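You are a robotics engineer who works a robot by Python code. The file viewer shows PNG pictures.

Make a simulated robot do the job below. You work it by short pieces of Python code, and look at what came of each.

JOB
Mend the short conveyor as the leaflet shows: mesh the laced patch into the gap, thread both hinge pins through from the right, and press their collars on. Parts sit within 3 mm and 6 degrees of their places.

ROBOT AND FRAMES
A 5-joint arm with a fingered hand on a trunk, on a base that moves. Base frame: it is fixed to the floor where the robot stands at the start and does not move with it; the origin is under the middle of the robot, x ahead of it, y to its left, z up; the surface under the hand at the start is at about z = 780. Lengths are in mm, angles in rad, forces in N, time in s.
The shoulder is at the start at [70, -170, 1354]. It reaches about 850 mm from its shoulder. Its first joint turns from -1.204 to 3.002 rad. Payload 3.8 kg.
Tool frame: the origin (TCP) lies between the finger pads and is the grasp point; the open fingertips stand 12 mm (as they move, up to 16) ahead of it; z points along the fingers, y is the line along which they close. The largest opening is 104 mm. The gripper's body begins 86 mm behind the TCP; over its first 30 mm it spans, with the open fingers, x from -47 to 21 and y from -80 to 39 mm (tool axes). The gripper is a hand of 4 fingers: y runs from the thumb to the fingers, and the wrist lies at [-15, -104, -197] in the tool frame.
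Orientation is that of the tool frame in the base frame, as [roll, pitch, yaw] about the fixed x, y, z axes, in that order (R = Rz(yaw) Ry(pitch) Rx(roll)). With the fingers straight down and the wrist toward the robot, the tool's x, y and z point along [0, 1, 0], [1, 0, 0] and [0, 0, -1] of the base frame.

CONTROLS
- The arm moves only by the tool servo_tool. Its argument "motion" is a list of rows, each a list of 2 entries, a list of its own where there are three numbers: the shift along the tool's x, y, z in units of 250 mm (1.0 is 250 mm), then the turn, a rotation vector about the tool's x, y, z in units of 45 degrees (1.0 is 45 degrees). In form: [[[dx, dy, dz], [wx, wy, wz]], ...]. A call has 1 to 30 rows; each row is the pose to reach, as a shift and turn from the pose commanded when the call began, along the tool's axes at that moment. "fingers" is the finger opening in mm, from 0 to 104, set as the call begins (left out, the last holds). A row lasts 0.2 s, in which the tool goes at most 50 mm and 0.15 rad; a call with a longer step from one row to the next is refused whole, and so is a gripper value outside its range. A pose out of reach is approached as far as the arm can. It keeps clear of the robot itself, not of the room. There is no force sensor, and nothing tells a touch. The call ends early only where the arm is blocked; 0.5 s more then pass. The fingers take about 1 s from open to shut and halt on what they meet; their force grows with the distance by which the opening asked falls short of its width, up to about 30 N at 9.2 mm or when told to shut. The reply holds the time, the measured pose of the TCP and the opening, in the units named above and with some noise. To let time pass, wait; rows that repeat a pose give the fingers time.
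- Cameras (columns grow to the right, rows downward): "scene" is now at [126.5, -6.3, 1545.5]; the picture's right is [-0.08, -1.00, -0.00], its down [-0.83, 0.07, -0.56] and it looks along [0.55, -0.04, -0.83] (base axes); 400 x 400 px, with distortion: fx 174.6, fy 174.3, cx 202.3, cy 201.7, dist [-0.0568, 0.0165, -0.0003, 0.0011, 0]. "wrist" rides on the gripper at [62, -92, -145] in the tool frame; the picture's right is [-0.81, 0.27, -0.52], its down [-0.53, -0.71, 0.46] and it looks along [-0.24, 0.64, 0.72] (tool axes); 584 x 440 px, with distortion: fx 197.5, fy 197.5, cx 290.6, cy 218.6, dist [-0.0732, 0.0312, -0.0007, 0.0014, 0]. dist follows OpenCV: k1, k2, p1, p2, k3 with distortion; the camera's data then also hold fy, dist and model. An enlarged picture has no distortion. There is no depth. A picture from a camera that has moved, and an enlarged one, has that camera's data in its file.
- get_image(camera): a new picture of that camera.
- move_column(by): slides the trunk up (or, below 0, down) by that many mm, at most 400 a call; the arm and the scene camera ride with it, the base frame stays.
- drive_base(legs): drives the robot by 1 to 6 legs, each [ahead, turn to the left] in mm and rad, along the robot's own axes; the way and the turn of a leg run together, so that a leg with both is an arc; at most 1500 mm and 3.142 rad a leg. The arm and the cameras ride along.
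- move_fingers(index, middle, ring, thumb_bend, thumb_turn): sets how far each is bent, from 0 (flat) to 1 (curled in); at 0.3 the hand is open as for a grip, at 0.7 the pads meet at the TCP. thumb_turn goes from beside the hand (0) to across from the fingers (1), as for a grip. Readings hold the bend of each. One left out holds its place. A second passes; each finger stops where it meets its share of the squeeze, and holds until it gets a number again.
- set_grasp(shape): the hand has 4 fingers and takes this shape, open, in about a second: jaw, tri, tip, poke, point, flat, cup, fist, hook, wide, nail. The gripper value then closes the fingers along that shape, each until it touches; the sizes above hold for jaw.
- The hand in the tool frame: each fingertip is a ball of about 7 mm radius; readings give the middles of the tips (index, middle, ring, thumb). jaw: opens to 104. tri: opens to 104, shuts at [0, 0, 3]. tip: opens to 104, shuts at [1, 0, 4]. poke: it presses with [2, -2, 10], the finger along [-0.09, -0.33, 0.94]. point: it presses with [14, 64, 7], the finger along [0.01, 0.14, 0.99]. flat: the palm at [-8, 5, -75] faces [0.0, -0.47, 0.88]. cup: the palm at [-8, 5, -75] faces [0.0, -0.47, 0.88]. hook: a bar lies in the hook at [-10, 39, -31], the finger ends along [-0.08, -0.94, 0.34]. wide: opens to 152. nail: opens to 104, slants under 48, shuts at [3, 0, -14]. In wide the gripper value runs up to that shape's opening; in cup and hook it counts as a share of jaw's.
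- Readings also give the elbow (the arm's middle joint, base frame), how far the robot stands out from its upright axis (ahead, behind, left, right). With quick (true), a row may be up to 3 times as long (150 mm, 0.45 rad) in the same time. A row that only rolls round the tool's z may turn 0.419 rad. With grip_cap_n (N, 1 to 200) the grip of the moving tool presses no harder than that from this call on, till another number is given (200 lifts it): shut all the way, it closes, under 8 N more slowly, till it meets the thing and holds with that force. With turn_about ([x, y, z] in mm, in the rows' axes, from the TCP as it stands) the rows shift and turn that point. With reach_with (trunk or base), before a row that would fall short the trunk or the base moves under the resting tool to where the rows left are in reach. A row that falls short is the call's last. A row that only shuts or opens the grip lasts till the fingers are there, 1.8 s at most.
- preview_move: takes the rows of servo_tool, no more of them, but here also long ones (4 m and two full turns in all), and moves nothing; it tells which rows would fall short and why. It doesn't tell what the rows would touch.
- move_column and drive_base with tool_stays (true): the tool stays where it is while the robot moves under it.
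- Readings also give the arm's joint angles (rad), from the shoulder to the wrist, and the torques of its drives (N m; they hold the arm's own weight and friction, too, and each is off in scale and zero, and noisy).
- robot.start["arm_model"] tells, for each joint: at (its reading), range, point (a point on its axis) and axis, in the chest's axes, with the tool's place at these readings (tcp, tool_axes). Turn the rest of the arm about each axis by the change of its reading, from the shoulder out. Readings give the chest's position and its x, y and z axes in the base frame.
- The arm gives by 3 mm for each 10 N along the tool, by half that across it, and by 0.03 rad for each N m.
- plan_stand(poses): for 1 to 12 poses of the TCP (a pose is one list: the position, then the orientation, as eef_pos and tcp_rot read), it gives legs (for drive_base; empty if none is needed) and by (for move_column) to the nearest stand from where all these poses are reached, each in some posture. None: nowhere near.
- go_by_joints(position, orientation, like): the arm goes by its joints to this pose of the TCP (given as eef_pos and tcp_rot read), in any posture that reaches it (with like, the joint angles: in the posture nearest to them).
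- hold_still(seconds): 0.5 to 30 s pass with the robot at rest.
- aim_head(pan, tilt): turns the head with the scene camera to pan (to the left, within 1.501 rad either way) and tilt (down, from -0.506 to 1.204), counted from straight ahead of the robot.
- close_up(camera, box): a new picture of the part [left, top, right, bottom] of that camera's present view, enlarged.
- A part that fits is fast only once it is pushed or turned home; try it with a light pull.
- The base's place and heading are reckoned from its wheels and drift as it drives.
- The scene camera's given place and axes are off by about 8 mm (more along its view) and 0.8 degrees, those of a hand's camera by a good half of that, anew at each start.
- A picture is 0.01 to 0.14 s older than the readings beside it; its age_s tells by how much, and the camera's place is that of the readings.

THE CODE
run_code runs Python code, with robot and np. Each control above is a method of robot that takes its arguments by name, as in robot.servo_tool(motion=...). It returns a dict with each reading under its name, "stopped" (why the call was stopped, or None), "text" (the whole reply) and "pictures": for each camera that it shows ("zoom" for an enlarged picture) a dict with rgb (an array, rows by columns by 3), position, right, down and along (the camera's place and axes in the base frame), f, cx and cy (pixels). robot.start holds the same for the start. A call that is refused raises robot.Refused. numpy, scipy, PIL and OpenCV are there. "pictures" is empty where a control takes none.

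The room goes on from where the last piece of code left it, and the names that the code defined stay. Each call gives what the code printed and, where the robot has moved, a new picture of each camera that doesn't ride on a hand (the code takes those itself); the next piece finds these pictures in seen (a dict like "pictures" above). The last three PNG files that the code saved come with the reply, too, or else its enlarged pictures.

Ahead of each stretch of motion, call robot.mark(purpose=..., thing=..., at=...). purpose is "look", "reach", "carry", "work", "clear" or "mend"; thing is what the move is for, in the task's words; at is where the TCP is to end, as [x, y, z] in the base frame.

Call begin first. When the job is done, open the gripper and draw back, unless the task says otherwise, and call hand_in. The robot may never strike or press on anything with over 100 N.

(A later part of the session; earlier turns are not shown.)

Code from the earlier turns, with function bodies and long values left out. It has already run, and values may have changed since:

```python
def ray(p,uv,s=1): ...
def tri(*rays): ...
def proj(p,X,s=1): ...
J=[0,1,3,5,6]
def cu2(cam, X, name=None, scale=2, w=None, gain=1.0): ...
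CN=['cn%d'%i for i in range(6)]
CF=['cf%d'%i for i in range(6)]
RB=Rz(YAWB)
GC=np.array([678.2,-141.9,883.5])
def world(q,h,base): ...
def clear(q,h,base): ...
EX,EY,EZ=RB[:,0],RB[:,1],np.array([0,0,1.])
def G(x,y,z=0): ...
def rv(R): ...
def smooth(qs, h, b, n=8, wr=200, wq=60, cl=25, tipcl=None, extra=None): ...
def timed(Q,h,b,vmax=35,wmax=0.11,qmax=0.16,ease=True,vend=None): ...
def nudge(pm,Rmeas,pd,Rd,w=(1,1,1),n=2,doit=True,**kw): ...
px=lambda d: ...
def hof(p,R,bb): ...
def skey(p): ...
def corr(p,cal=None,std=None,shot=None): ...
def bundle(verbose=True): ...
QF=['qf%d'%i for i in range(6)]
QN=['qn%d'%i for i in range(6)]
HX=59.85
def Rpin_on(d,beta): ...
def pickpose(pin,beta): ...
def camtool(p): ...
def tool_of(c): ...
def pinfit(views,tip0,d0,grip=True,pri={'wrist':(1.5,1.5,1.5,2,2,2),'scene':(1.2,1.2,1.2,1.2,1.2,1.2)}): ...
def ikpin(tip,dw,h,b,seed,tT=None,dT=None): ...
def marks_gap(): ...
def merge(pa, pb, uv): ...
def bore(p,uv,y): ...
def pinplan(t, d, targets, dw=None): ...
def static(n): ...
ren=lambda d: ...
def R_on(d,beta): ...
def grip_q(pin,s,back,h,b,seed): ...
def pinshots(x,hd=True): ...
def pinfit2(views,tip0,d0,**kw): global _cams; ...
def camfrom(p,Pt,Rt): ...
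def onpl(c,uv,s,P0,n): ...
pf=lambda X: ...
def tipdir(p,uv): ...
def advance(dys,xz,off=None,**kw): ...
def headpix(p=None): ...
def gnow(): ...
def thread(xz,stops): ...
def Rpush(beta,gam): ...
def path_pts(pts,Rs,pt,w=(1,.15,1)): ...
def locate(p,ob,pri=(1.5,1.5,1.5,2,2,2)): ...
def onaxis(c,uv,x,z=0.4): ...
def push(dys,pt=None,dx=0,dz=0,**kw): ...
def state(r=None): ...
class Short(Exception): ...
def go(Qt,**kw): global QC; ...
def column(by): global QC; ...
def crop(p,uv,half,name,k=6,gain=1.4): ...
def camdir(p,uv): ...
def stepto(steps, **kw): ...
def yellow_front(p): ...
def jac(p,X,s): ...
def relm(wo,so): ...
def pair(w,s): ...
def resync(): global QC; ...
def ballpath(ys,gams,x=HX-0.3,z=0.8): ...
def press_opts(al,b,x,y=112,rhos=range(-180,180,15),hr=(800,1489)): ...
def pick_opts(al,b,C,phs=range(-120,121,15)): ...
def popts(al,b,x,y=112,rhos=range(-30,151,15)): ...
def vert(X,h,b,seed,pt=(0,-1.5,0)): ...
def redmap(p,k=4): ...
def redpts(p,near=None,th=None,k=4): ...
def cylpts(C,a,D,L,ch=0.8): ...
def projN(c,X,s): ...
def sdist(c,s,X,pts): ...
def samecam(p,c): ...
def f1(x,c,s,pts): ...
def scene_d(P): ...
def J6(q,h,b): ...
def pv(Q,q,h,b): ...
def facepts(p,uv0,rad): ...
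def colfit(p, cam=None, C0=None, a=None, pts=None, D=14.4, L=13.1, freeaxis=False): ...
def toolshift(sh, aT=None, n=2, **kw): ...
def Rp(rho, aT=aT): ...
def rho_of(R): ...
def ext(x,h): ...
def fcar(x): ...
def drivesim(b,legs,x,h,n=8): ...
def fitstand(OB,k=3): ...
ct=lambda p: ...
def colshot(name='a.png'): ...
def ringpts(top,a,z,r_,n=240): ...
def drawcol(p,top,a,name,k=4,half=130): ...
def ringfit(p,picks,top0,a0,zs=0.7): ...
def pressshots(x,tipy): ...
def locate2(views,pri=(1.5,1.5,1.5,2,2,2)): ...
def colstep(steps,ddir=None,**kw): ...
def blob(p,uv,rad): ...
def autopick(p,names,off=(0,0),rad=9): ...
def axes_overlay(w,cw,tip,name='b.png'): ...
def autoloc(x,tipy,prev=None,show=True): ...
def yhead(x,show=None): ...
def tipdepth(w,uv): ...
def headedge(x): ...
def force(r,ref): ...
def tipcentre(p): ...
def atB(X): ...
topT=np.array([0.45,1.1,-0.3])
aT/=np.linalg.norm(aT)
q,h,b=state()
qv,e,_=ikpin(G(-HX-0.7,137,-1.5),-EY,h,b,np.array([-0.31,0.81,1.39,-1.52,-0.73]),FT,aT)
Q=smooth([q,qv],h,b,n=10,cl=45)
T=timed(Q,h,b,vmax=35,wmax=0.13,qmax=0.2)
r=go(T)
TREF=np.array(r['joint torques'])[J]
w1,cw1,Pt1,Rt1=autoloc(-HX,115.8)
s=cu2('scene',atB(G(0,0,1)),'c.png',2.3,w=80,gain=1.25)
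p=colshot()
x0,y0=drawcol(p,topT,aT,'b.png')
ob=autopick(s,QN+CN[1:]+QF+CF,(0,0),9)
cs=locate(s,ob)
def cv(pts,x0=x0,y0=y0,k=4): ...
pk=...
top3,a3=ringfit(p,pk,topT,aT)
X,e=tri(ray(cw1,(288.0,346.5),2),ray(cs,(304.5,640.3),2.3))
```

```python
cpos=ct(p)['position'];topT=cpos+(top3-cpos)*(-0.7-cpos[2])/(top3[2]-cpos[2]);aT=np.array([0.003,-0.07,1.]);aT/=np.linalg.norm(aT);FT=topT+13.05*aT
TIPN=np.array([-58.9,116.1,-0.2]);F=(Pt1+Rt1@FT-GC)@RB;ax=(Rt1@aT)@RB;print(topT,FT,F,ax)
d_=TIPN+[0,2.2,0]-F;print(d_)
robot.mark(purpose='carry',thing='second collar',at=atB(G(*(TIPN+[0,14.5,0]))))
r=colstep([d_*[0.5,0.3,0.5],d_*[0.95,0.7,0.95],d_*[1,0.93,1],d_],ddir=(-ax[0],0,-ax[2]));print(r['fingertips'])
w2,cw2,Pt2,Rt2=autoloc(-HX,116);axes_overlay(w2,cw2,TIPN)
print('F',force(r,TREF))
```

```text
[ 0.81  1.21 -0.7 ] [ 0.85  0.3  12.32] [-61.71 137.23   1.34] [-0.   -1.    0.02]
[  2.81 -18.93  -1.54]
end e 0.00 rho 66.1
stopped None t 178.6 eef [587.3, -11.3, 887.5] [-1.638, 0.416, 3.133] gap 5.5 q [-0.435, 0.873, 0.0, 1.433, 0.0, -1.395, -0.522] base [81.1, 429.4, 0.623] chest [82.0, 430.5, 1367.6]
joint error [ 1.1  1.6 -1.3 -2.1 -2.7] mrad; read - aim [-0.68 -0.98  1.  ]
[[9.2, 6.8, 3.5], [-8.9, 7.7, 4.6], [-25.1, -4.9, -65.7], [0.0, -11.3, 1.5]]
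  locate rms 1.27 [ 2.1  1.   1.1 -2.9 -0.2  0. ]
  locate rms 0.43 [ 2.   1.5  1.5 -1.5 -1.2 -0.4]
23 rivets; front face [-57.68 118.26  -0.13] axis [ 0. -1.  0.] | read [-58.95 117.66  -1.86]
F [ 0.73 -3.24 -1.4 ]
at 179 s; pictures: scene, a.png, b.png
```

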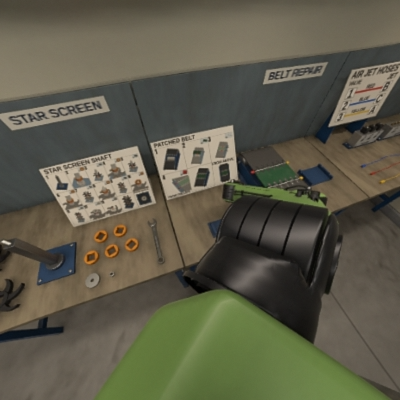

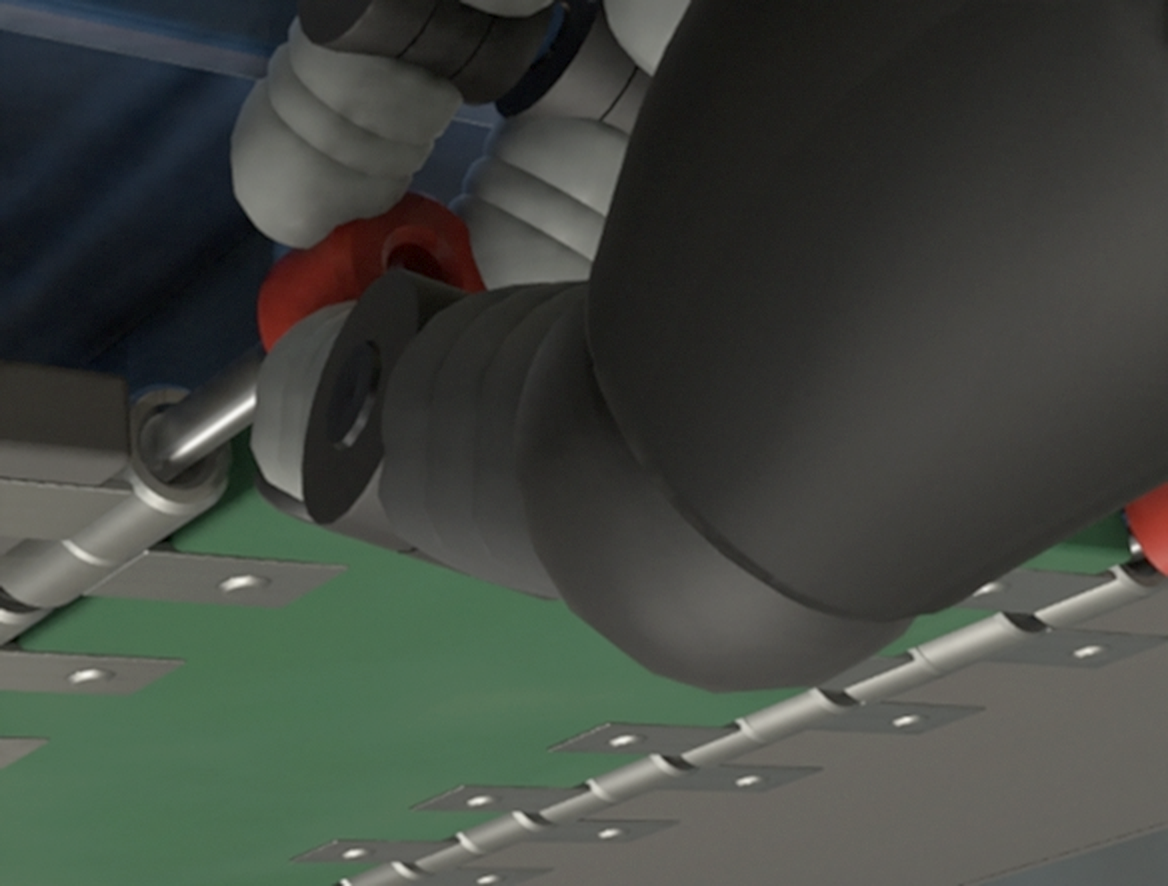

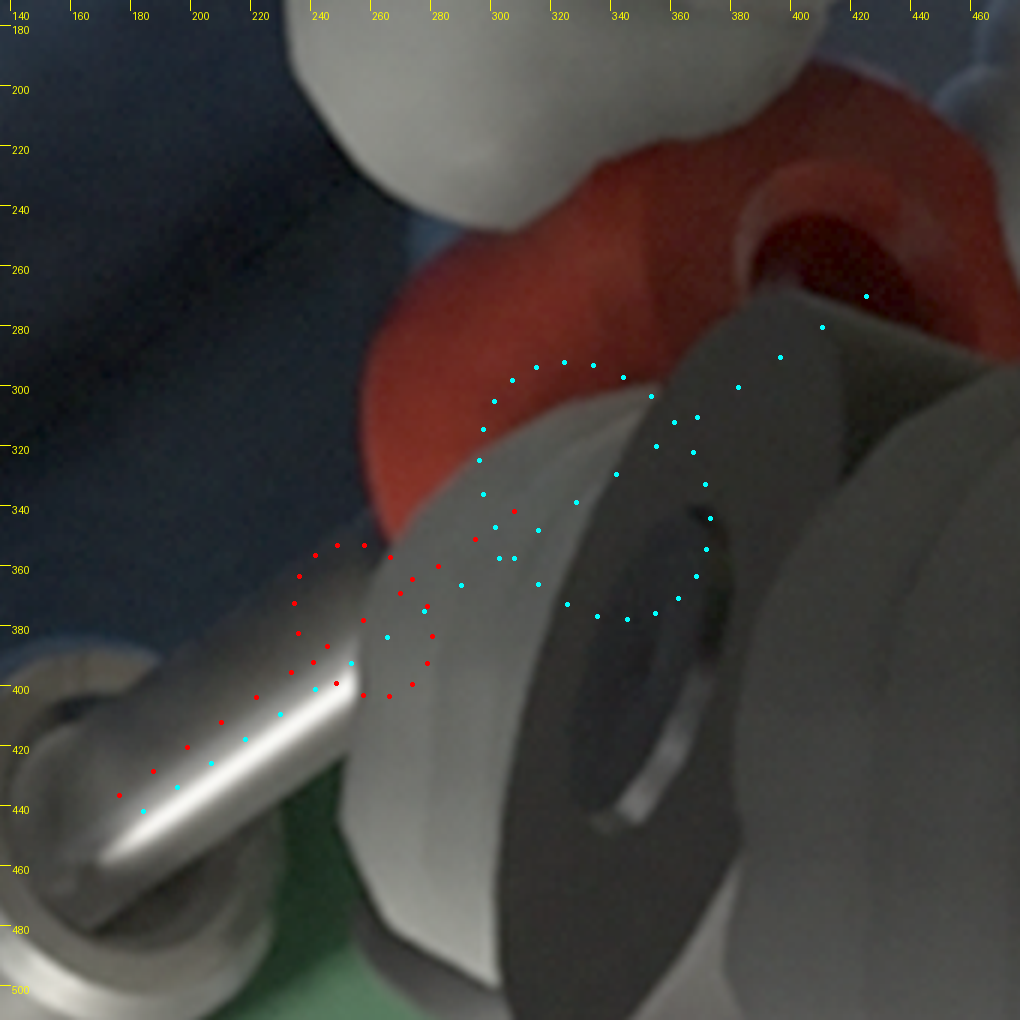

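```python
TREF=np.array(r['joint torques'])[J]
robot.mark(purpose='work',thing='second collar onto the near hinge pin',at=atB(G(TIPN[0],100+12.3,0)))
r=colstep([(-0.8,-1.5,0),(-1.1,-3.5,0),(-1.1,-5.5,0)]);print(r['fingertips'])
w3,cw3,Pt3,Rt3=autoloc(-HX,116,show=False);axes_overlay(w3,cw3,TIPN)
print('F',force(r,TREF),headedge(-HX))
```

```text
end e 0.00 rho 65.3
stopped None t 179.8 eef [585.6, -16.3, 886.5] [-1.639, 0.428, 3.132] gap 5.0 q [-0.452, 0.881, 0.0, 1.433, 0.0, -1.377, -0.499] base [81.1, 429.4, 0.623] chest [81.9, 430.4, 1367.6]
joint error [ 2.   0.4  0.2 -1.8 -5.1] mrad; read - aim [-1.08 -0.39  0.  ]
[[9.1, 5.9, 2.5], [-9.1, 7.3, 2.8], [-25.1, -4.9, -65.7], [-0.4, -12.1, 2.4]]
  locate rms 1.35 [ 1.  -0.6  0.7 -2.   0.7  0.5]
  locate rms 0.58 [ 0.9 -0.1  1.1 -0.6 -0.5  0.1]
  locate rms 0.28 [ 0.8  0.5  1.5  0.3 -0.6 -0.4]
22 rivets; front face [-58.8  113.27   0.01] axis [ 0. -1.  0.] | read [-60.58 112.64  -2.88]
F [ 0.93  1.08 -1.71] (-100.4, 6)
at 180 s; pictures: scene, b.png
```

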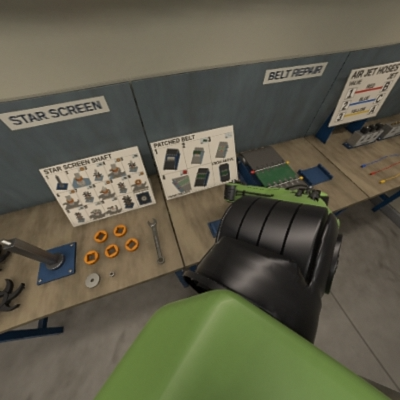

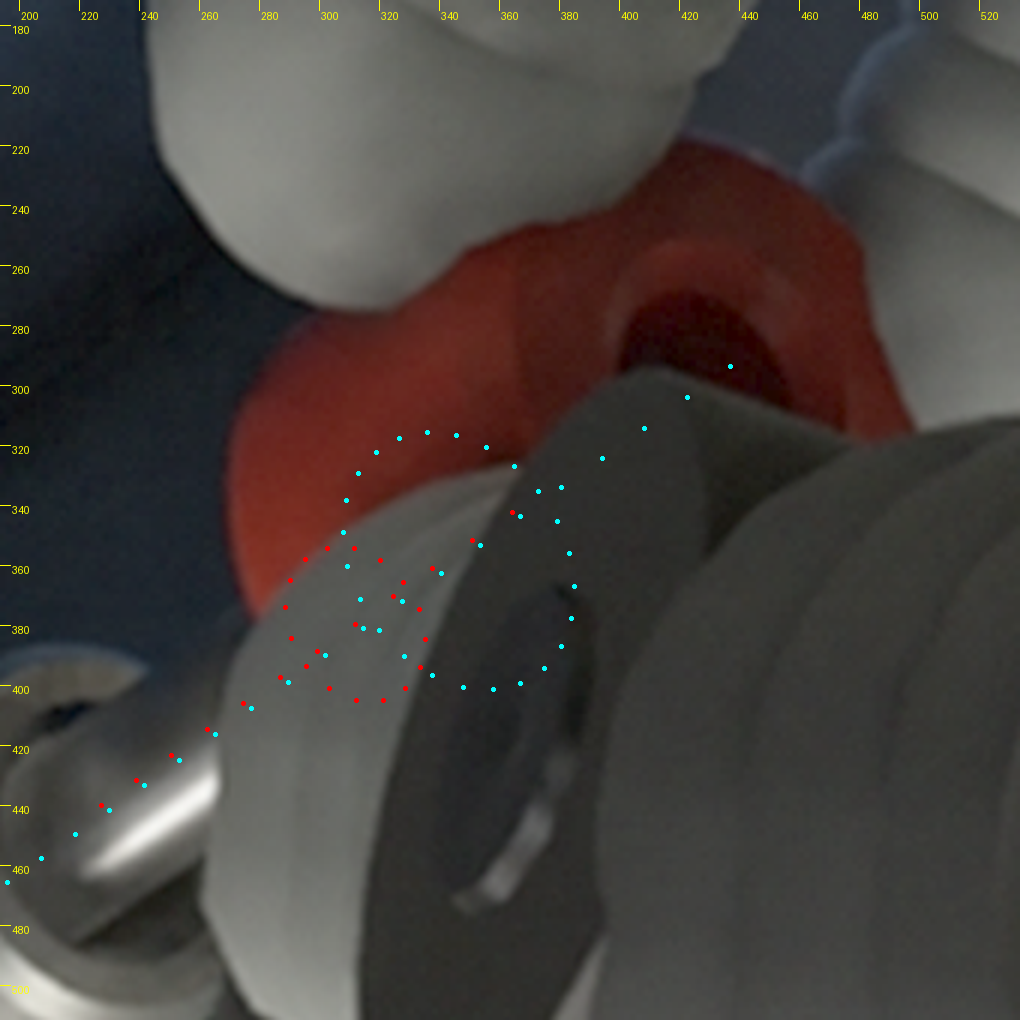

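```python
r=colstep([(0,-2,0),(0,-4,0),(0,-6,0)]);print(r['fingertips'])
w4,cw4,Pt4,Rt4=autoloc(-HX,116,show=False);axes_overlay(w4,cw4,TIPN)
print('F',force(r,TREF),headedge(-HX))
```

```text
end e 0.00 rho 64.5
stopped None t 180.8 eef [586.5, -23.7, 889.6] [-1.637, 0.447, 3.138] gap 5.1 q [-0.471, 0.894, 0.0, 1.428, 0.0, -1.356, -0.469] base [81.1, 429.4, 0.623] chest [81.9, 430.3, 1367.6]
joint error [-2.8  4.2  2.1 -1.   2.4] mrad; read - aim [-0.12 -1.71  3.1 ]
[[9.1, 5.9, 2.5], [-9.1, 7.3, 2.8], [-25.1, -4.9, -65.7], [-0.4, -12.1, 2.4]]
  locate rms 1.21 [ 1.6  1.2  0.8 -1.7  0.2 -0.7]
  locate rms 0.52 [ 1.4  2.1  1.6  0.8 -0.8 -1.6]
22 rivets; front face [-58.82 106.59   0.63] axis [ 0. -1.  0.] | read [-59.51 105.25   0.24]
F [-0.1  -0.03 -1.  ] (-100.56, 6)
at 181 s; pictures: scene, b.png
```

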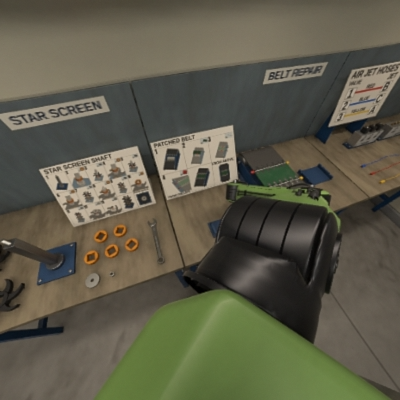

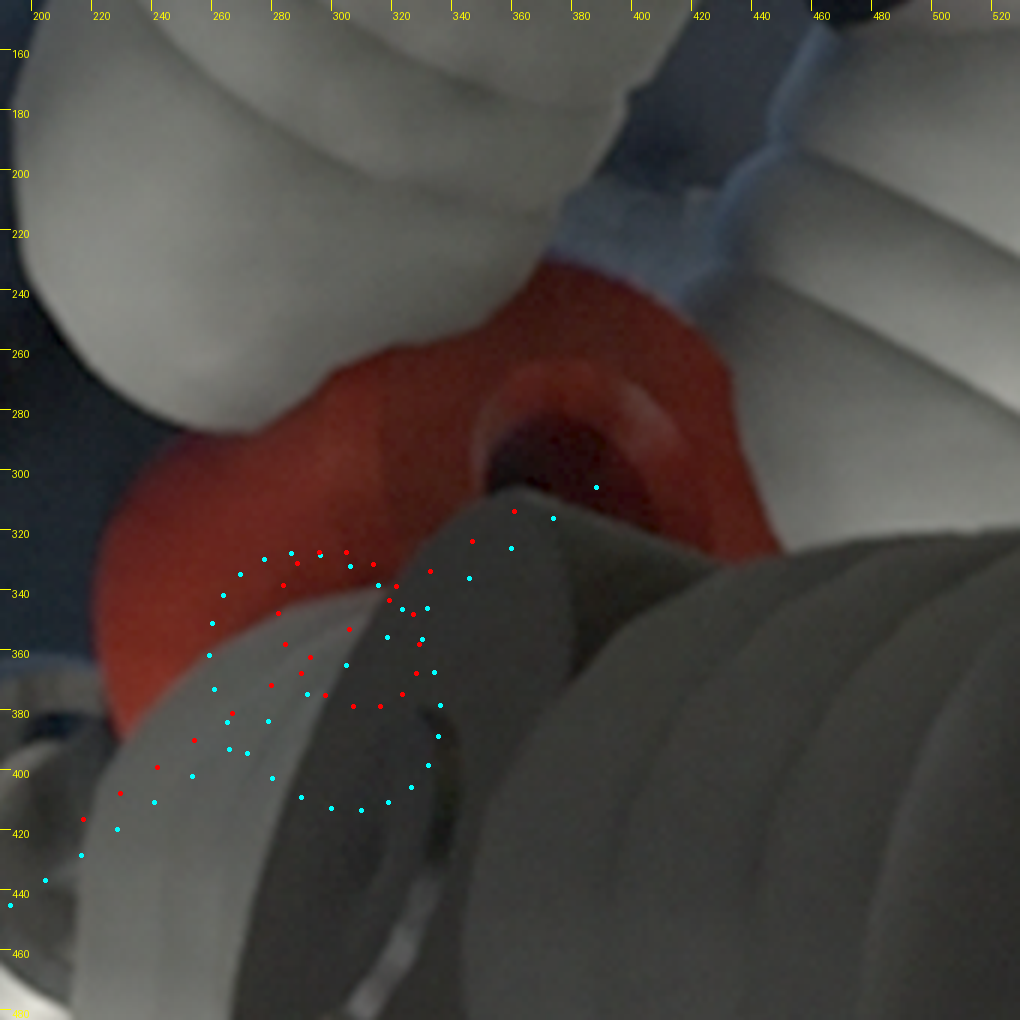

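```python
r=colstep([(0,-2,-0.5),(0,-4,-0.7),(0,-5.5,-0.7)]);print(r['fingertips'])
w5,cw5,Pt5,Rt5=autoloc(-HX,116,show=False)
print('F',force(r,TREF),headedge(-HX))
p5=colshot();print(crop(p5,(600,450),70,'b.png',k=7,gain=1.9));crop(p5,(520,480),230,'a.png',k=2,gain=1.5)
```

```text
end e 0.00 rho 63.9
stopped None t 181.7 eef [585.5, -29.7, 887.0] [-1.638, 0.457, 3.136] gap 5.1 q [-0.482, 0.901, 0.0, 1.417, 0.0, -1.335, -0.456] base [81.1, 429.4, 0.623] chest [81.7, 430.5, 1367.6]
joint error [-4.4  5.3  1.7  0.9  0.8] mrad; read - aim [-0.88 -2.43  1.19]
[[10.2, 6.1, 2.2], [-9.1, 7.3, 2.8], [-25.1, -4.9, -65.7], [1.3, -12.4, 1.8]]
  locate rms 1.31 [ 1.5 -0.4 -0.3 -1.7  1.4 -0.5]
  locate rms 0.86 [ 1.3 -0.1 -0.2 -1.2  0.6 -0.5]
  locate rms 0.29 [ 1.3  0.4  0.4  0.9 -0.4 -1.3]
20 rivets; front face [-59.04 100.98  -0.36] axis [ 0. -1.  0.] | read [-60.44  99.24  -2.37]
F [-0.13 -0.12 -1.73] (-101.84, 6)
(530, 380)
at 182 s; pictures: scene, b.png, a.png
```

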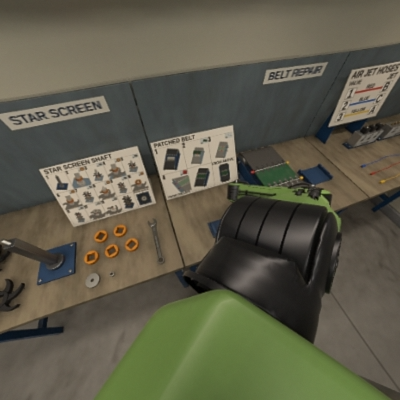

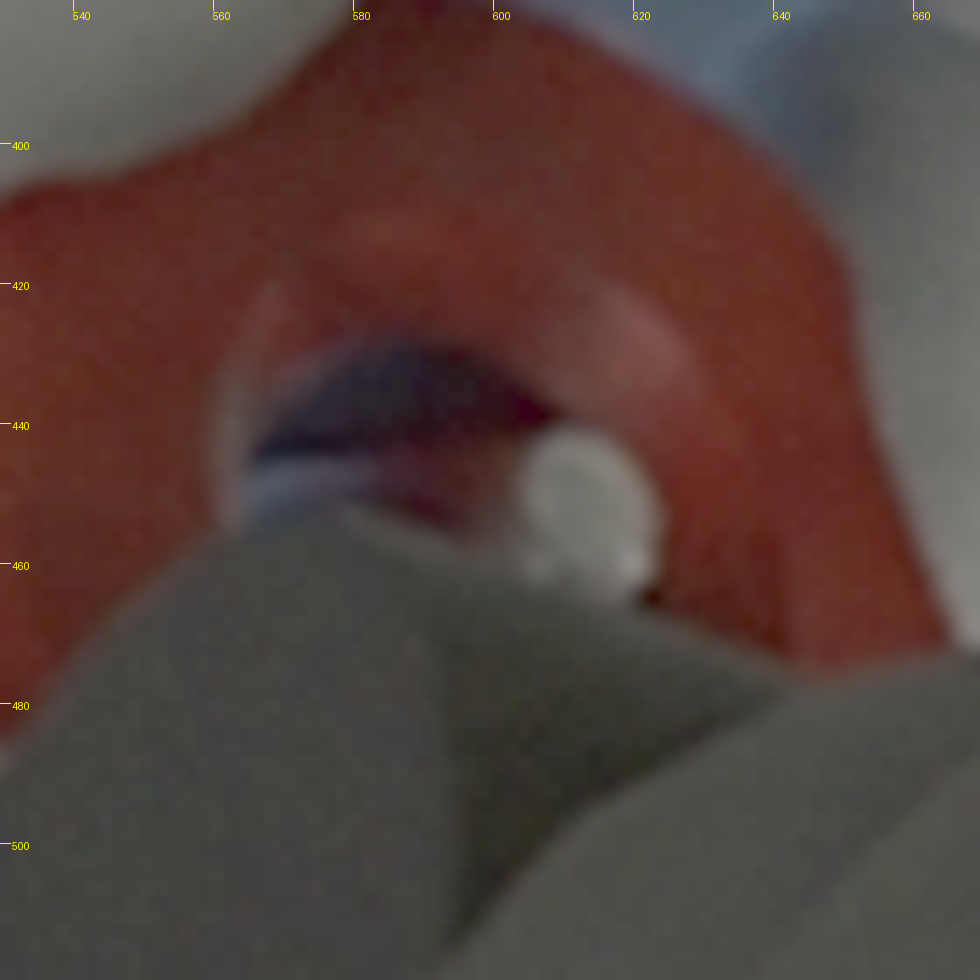

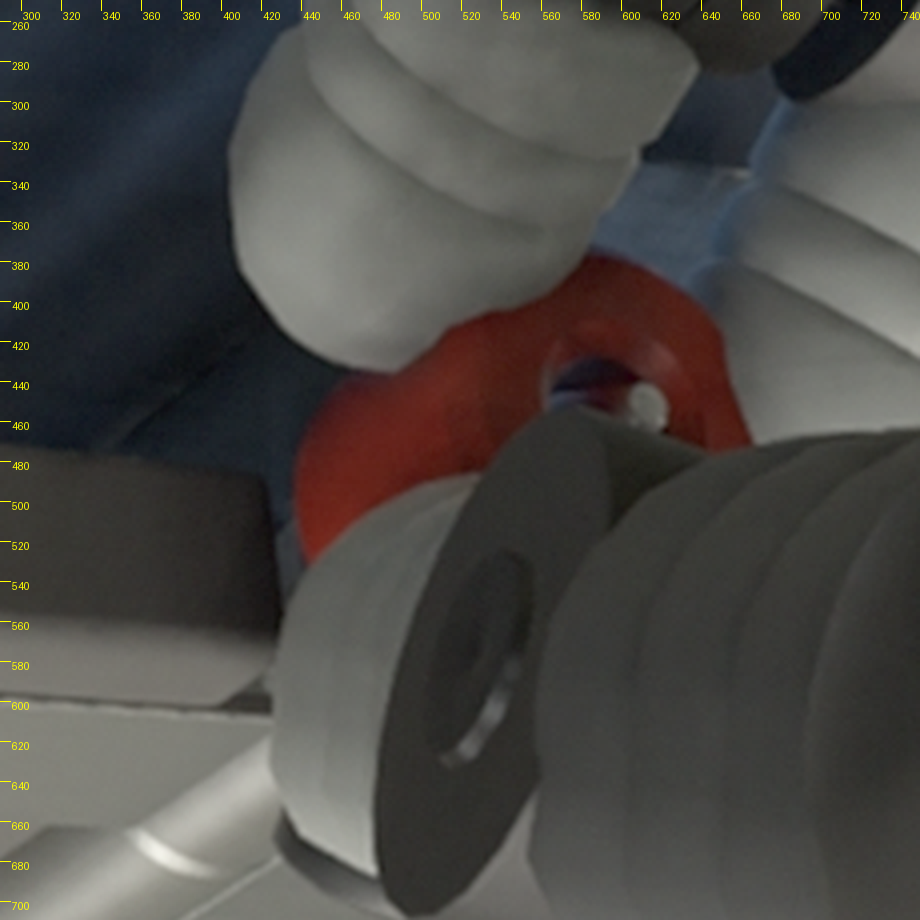

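```python
T5=np.array(r['joint torques'])[J]
r=colstep([(0,-1.8,0.2),(0,-3.2,0.2)]);print(r['fingertips'])
w6,cw6,Pt6,Rt6=autoloc(-HX,116,show=False)
print('F',force(r,TREF),force(r,T5),headedge(-HX))
p6=colshot();print(crop(p6,(600,450),70,'b.png',k=7,gain=1.9));crop(p6,(520,480),230,'a.png',k=2,gain=1.5)
```

```text
end e 0.00 rho 63.5
stopped None t 182.7 eef [586.4, -29.7, 887.6] [-1.637, 0.463, 3.134] gap 5.6 q [-0.487, 0.904, 0.0, 1.417, 0.0, -1.332, -0.445] base [81.1, 429.4, 0.623] chest [81.0, 431.9, 1368.1]
joint error [-1.6  3.1  5.  -6.6 -0.6] mrad; read - aim [ 0.7  -0.77  1.09]
[[8.5, 6.9, 4.1], [-9.1, 7.3, 2.8], [-25.1, -4.9, -65.7], [1.8, -11.9, 1.6]]
  locate rms 0.29 [ 0.4  0.6  0.3  0.1 -1.6 -1.2]
20 rivets; front face [-57.93  99.56   1.01] axis [ 0. -1.  0.] | read [-59.56  99.25  -1.76]
F [-0.49 -2.36  0.05] [-0.37 -2.21  1.79] (-103.55, 6)
(530, 380)
at 183 s; pictures: scene, b.png, a.png
```

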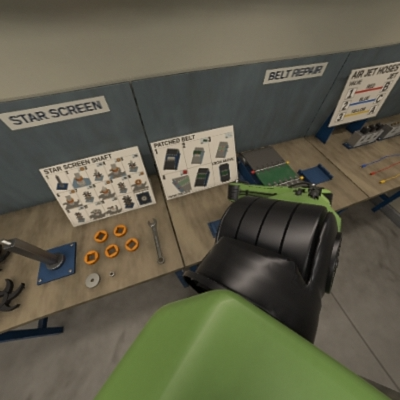

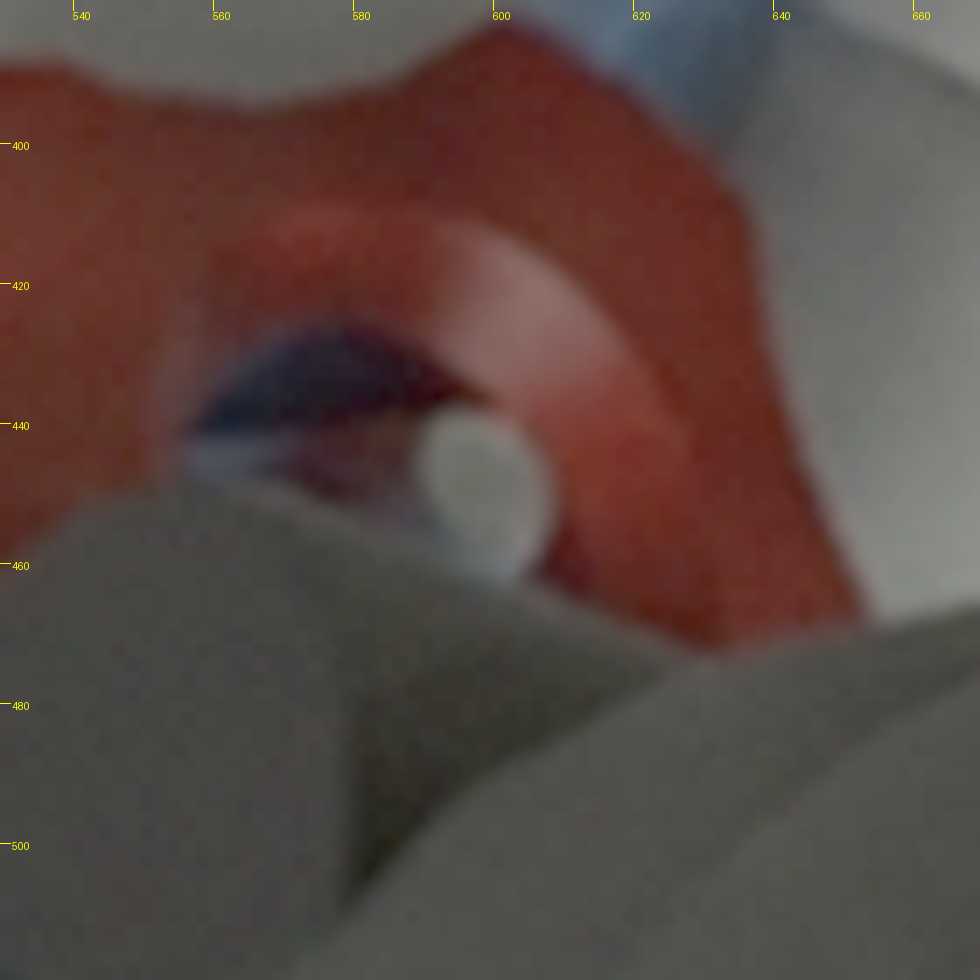

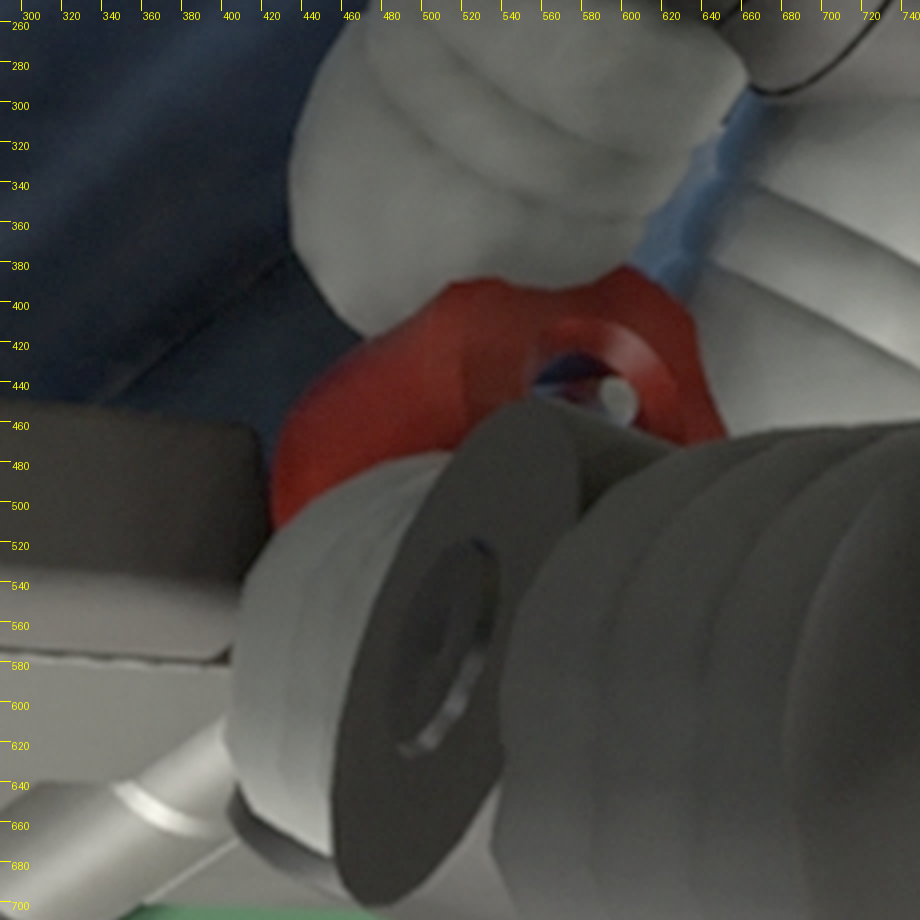

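```python
robot.mark(purpose='work',thing='second collar, light pull to try it',at=atB(G(TIPN[0],104+12.3,0)))
r=colstep([(-0.3,3,-0.4),(-0.6,6,-0.6),(-0.6,9,-0.6)]);print(r['fingertips'])
w7,cw7,Pt7,Rt7=autoloc(-HX,116,show=False)
print('F',force(r,TREF),force(r,T5),headedge(-HX))
p7=colshot();print(crop(p7,(600,450),70,'b.png',k=7,gain=1.9));crop(p7,(520,480),230,'a.png',k=2,gain=1.5)
```

```text
end e 0.00 rho 64.8
stopped None t 183.9 eef [584.3, -25.0, 886.4] [-1.639, 0.444, 3.129] gap 5.4 q [-0.471, 0.892, 0.0, 1.424, 0.0, -1.354, -0.473] base [81.1, 429.4, 0.621] chest [80.1, 429.9, 1365.7]
joint error [-6.   5.7  1.3  1.4  5.4] mrad; read - aim [ 0.25 -2.7   2.9 ]
[[6.8, 6.7, 4.5], [-8.4, 6.7, 4.1], [-25.1, -4.9, -65.7], [0.9, -11.6, 2.0]]
  locate rms 1.31 [ 2.6  0.8  0.9 -1.2 -0.  -0.7]
  locate rms 0.61 [ 2.4  1.2  1.3  0.1 -1.1 -1.1]
  locate rms 0.47 [ 2.2  0.9  1.3  0.3 -1.3 -0.3]
22 rivets; front face [-60.06 104.98  -1.03] axis [ 0. -1.  0.] | read [-61.79 103.93  -2.98]
F [-3.67  4.98 -2.3 ] [-3.51  5.05 -0.6 ] (-99.55, 6)
(530, 380)
at 184 s; pictures: scene, b.png, a.png
```

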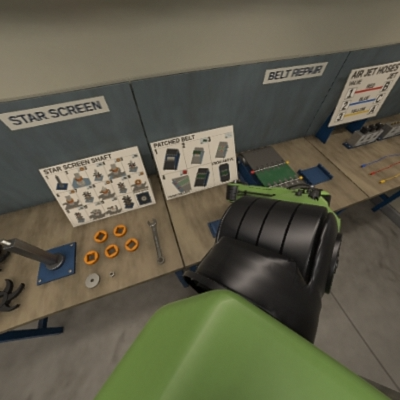

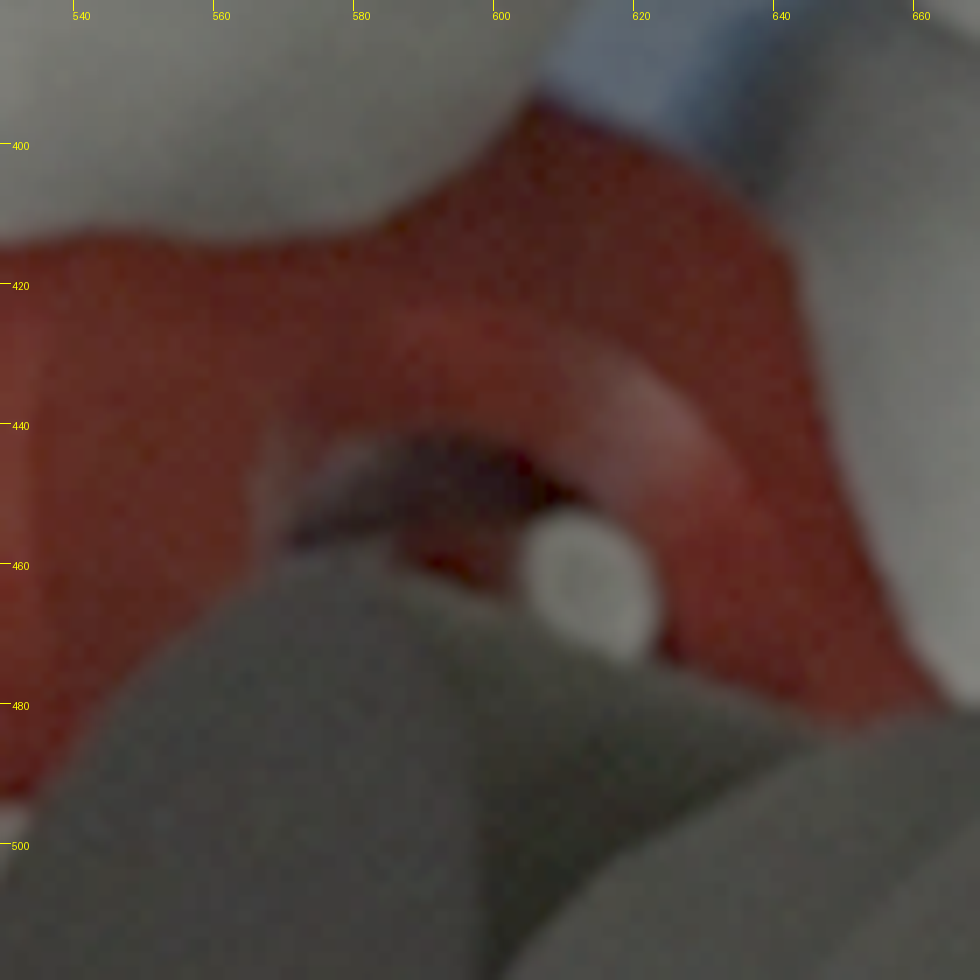

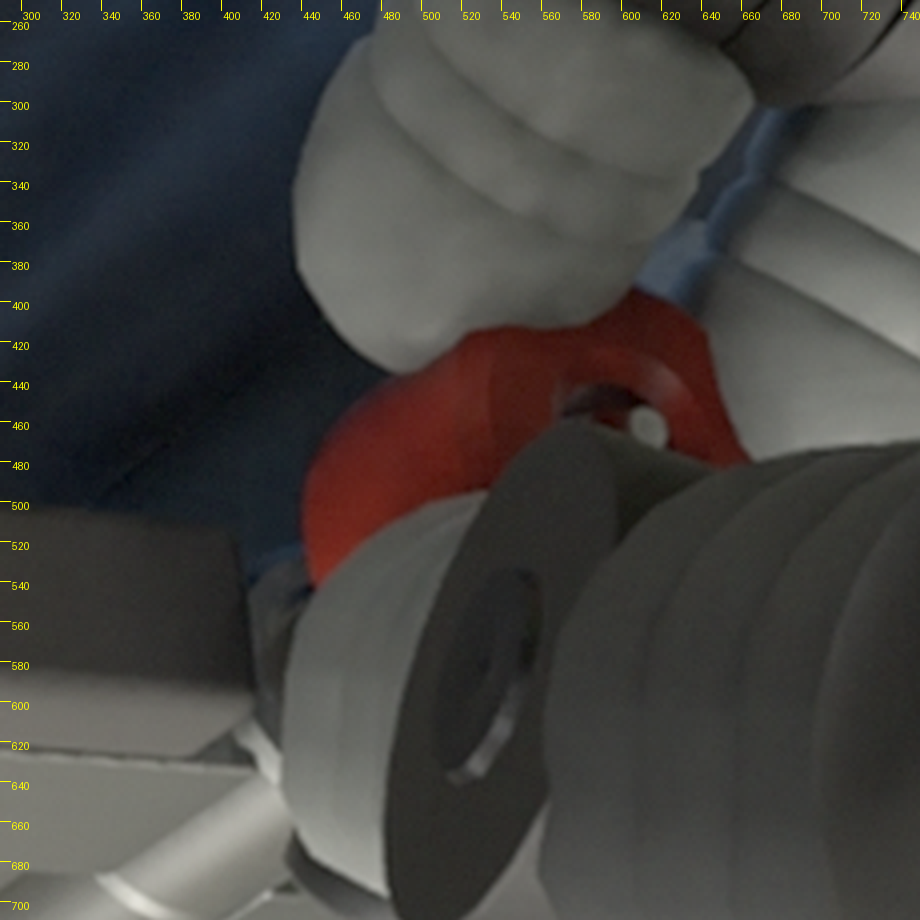

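```python
robot.mark(purpose='work',thing='near hinge pin with its collar, back to the middle',at=atB(G(TIPN[0],101.5+12.3,0)))
r=colstep([(0.6,-3,0.4),(0.8,-5.3,0.5)]);print(r['fingertips'])
w8,cw8,Pt8,Rt8=autoloc(-HX,116,show=False)
print('F',force(r,TREF),force(r,T5),headedge(-HX),headedge(HX))
p8=colshot();print(crop(p8,(600,450),70,'b.png',k=7,gain=1.9));crop(p8,(520,480),230,'a.png',k=2,gain=1.5)
```

```text
end e 0.00 rho 64.0
stopped None t 184.6 eef [584.8, -27.8, 886.9] [-1.637, 0.452, 3.137] gap 5.4 q [-0.482, 0.897, 0.0, 1.424, 0.0, -1.342, -0.457] base [81.1, 429.4, 0.623] chest [80.1, 430.4, 1365.7]
joint error [-5.9  1.8  8.2 -4.6  1.6] mrad; read - aim [-0.27 -1.05  2.89]
[[6.8, 6.7, 4.5], [-8.4, 6.7, 4.1], [-25.1, -4.9, -65.7], [0.9, -11.6, 2.0]]
  locate rms 1.58 [ 1.6 -1.1  1.1 -4.   1.   0.6]
  locate rms 0.84 [ 1.3 -0.5  1.6 -2.4 -0.6  0.1]
  locate rms 0.42 [ 1.3 -0.1  2.1 -0.5 -1.6 -0.5]
20 rivets; front face [-60.22 102.82  -0.41] axis [ 0. -1.  0.] | read [-61.16 101.13  -2.46]
F [-0.67 -0.37 -1.31] [-0.53 -0.26  0.42] (-100.75, 6) (-101.62, 6)
(530, 380)
at 185 s; pictures: scene, b.png, a.png
```

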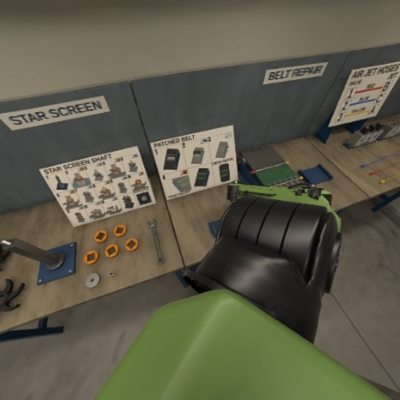

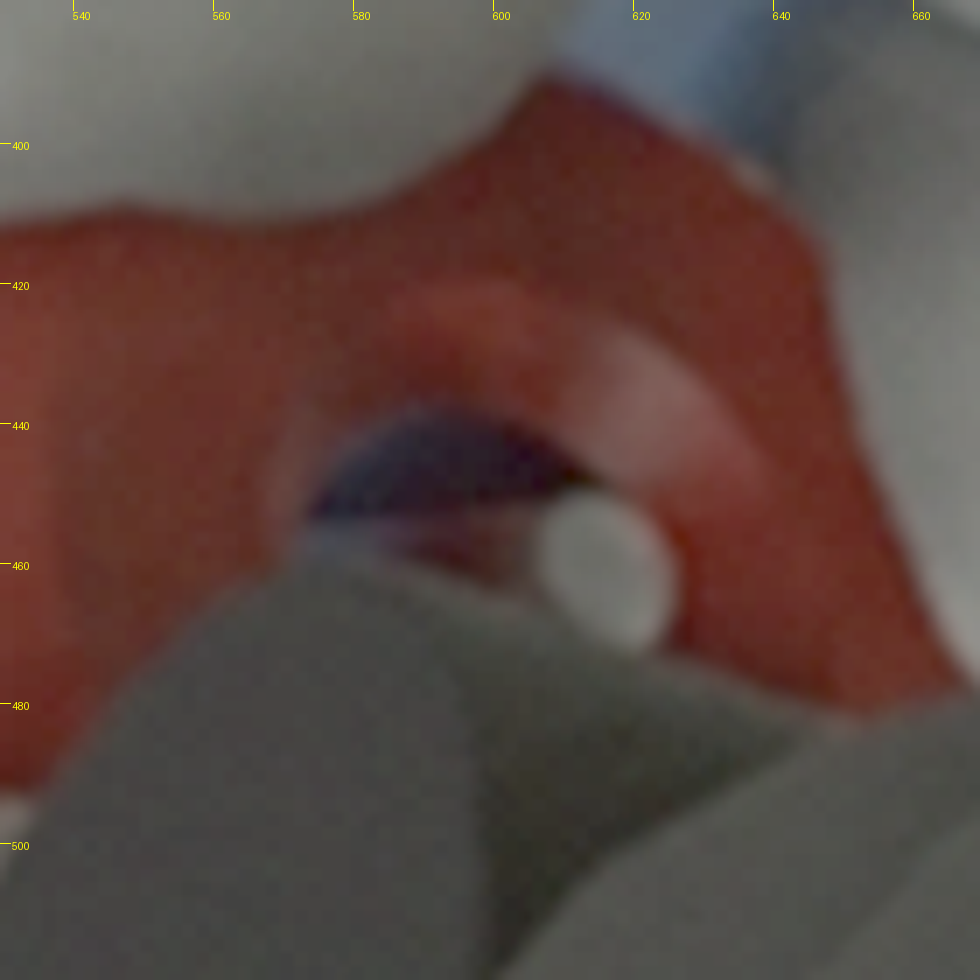

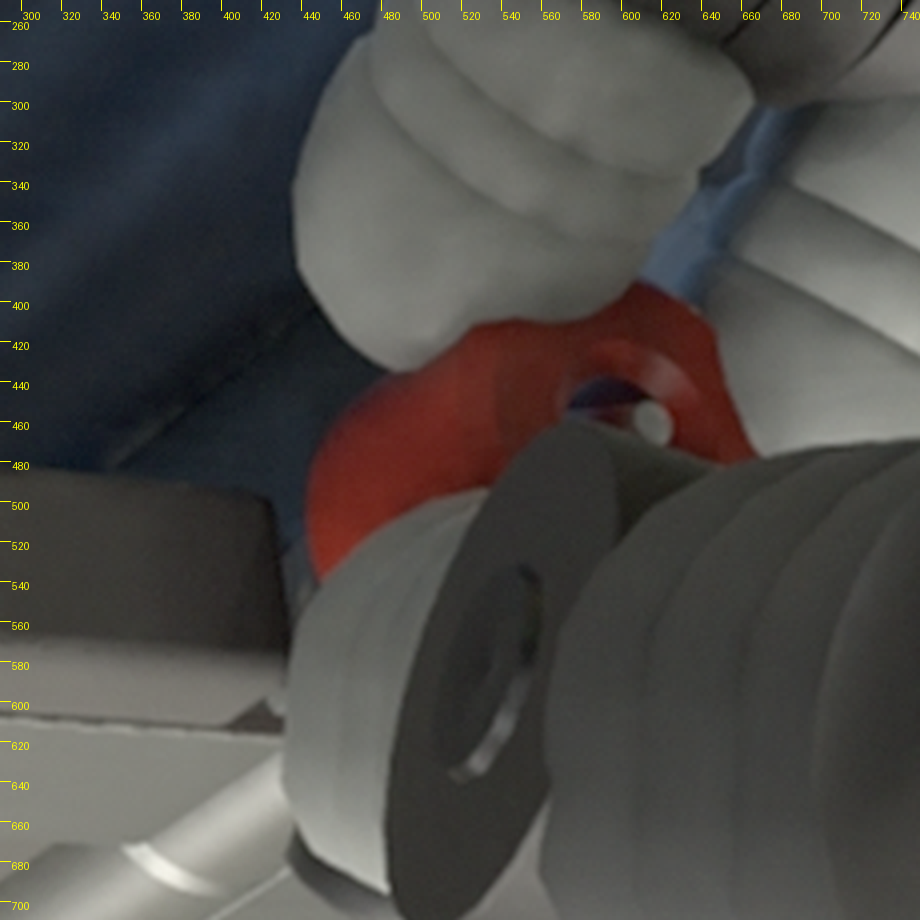

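```python
q,h,b=state();P,R=world(q,h,b)[:2];X0=P+R@FT;a0=R@aT
back=[];sd=q
for d_ in (3,10,21,33,40):
    sd,e,_=ikpin(X0+EY*d_,a0,h,b,sd,FT,aT);back.append(sd)
print([np.round(clear(x,h,b)) for x in back])
robot.mark(purpose='clear',thing='collar on the near hinge pin',at=atB(world(back[-1],h,b)[0]))
r=go(np.vstack([q,back]),fingers=28);print(r['fingertips'])
w9=cu2('wrist',atB(G(-HX,105,0)),'a.png',2,w=97,gain=1.35)
wd9=cu2('wrist',atB(G(-10,70,0)),'b.png',2,w=200,gain=1.3)
print(headedge(-HX),headedge(HX))
s9=cu2('scene',atB(G(0,0,1)),'c.png',2.3,w=72,gain=1.25)
```

```text
[array([ 33., 131., 228.]), array([ 40., 131., 226.]), array([ 51., 132., 222.]), array([ 48., 134., 218.]), array([ 46., 134., 215.])]
stopped None t 187.0 eef [586.1, 13.2, 886.9] [-1.64, 0.338, 3.134] gap 30.3 q [-0.374, 0.831, 0.0, 1.452, 0.0, -1.478, -0.627] base [81.1, 429.4, 0.623] chest [80.1, 430.4, 1365.7]
joint error [-1.7  1.4  3.2 -2.1 -2.9] mrad; read - aim [0.54 0.08 2.93]
[[9.8, 20.6, 3.6], [-8.8, 20.9, 3.8], [-24.9, -7.1, -56.2], [-0.8, -22.3, 2.8]]
(-101.04, 6) (-101.66, 6)
at 187 s; pictures: scene, a.png, b.png, c.png
```

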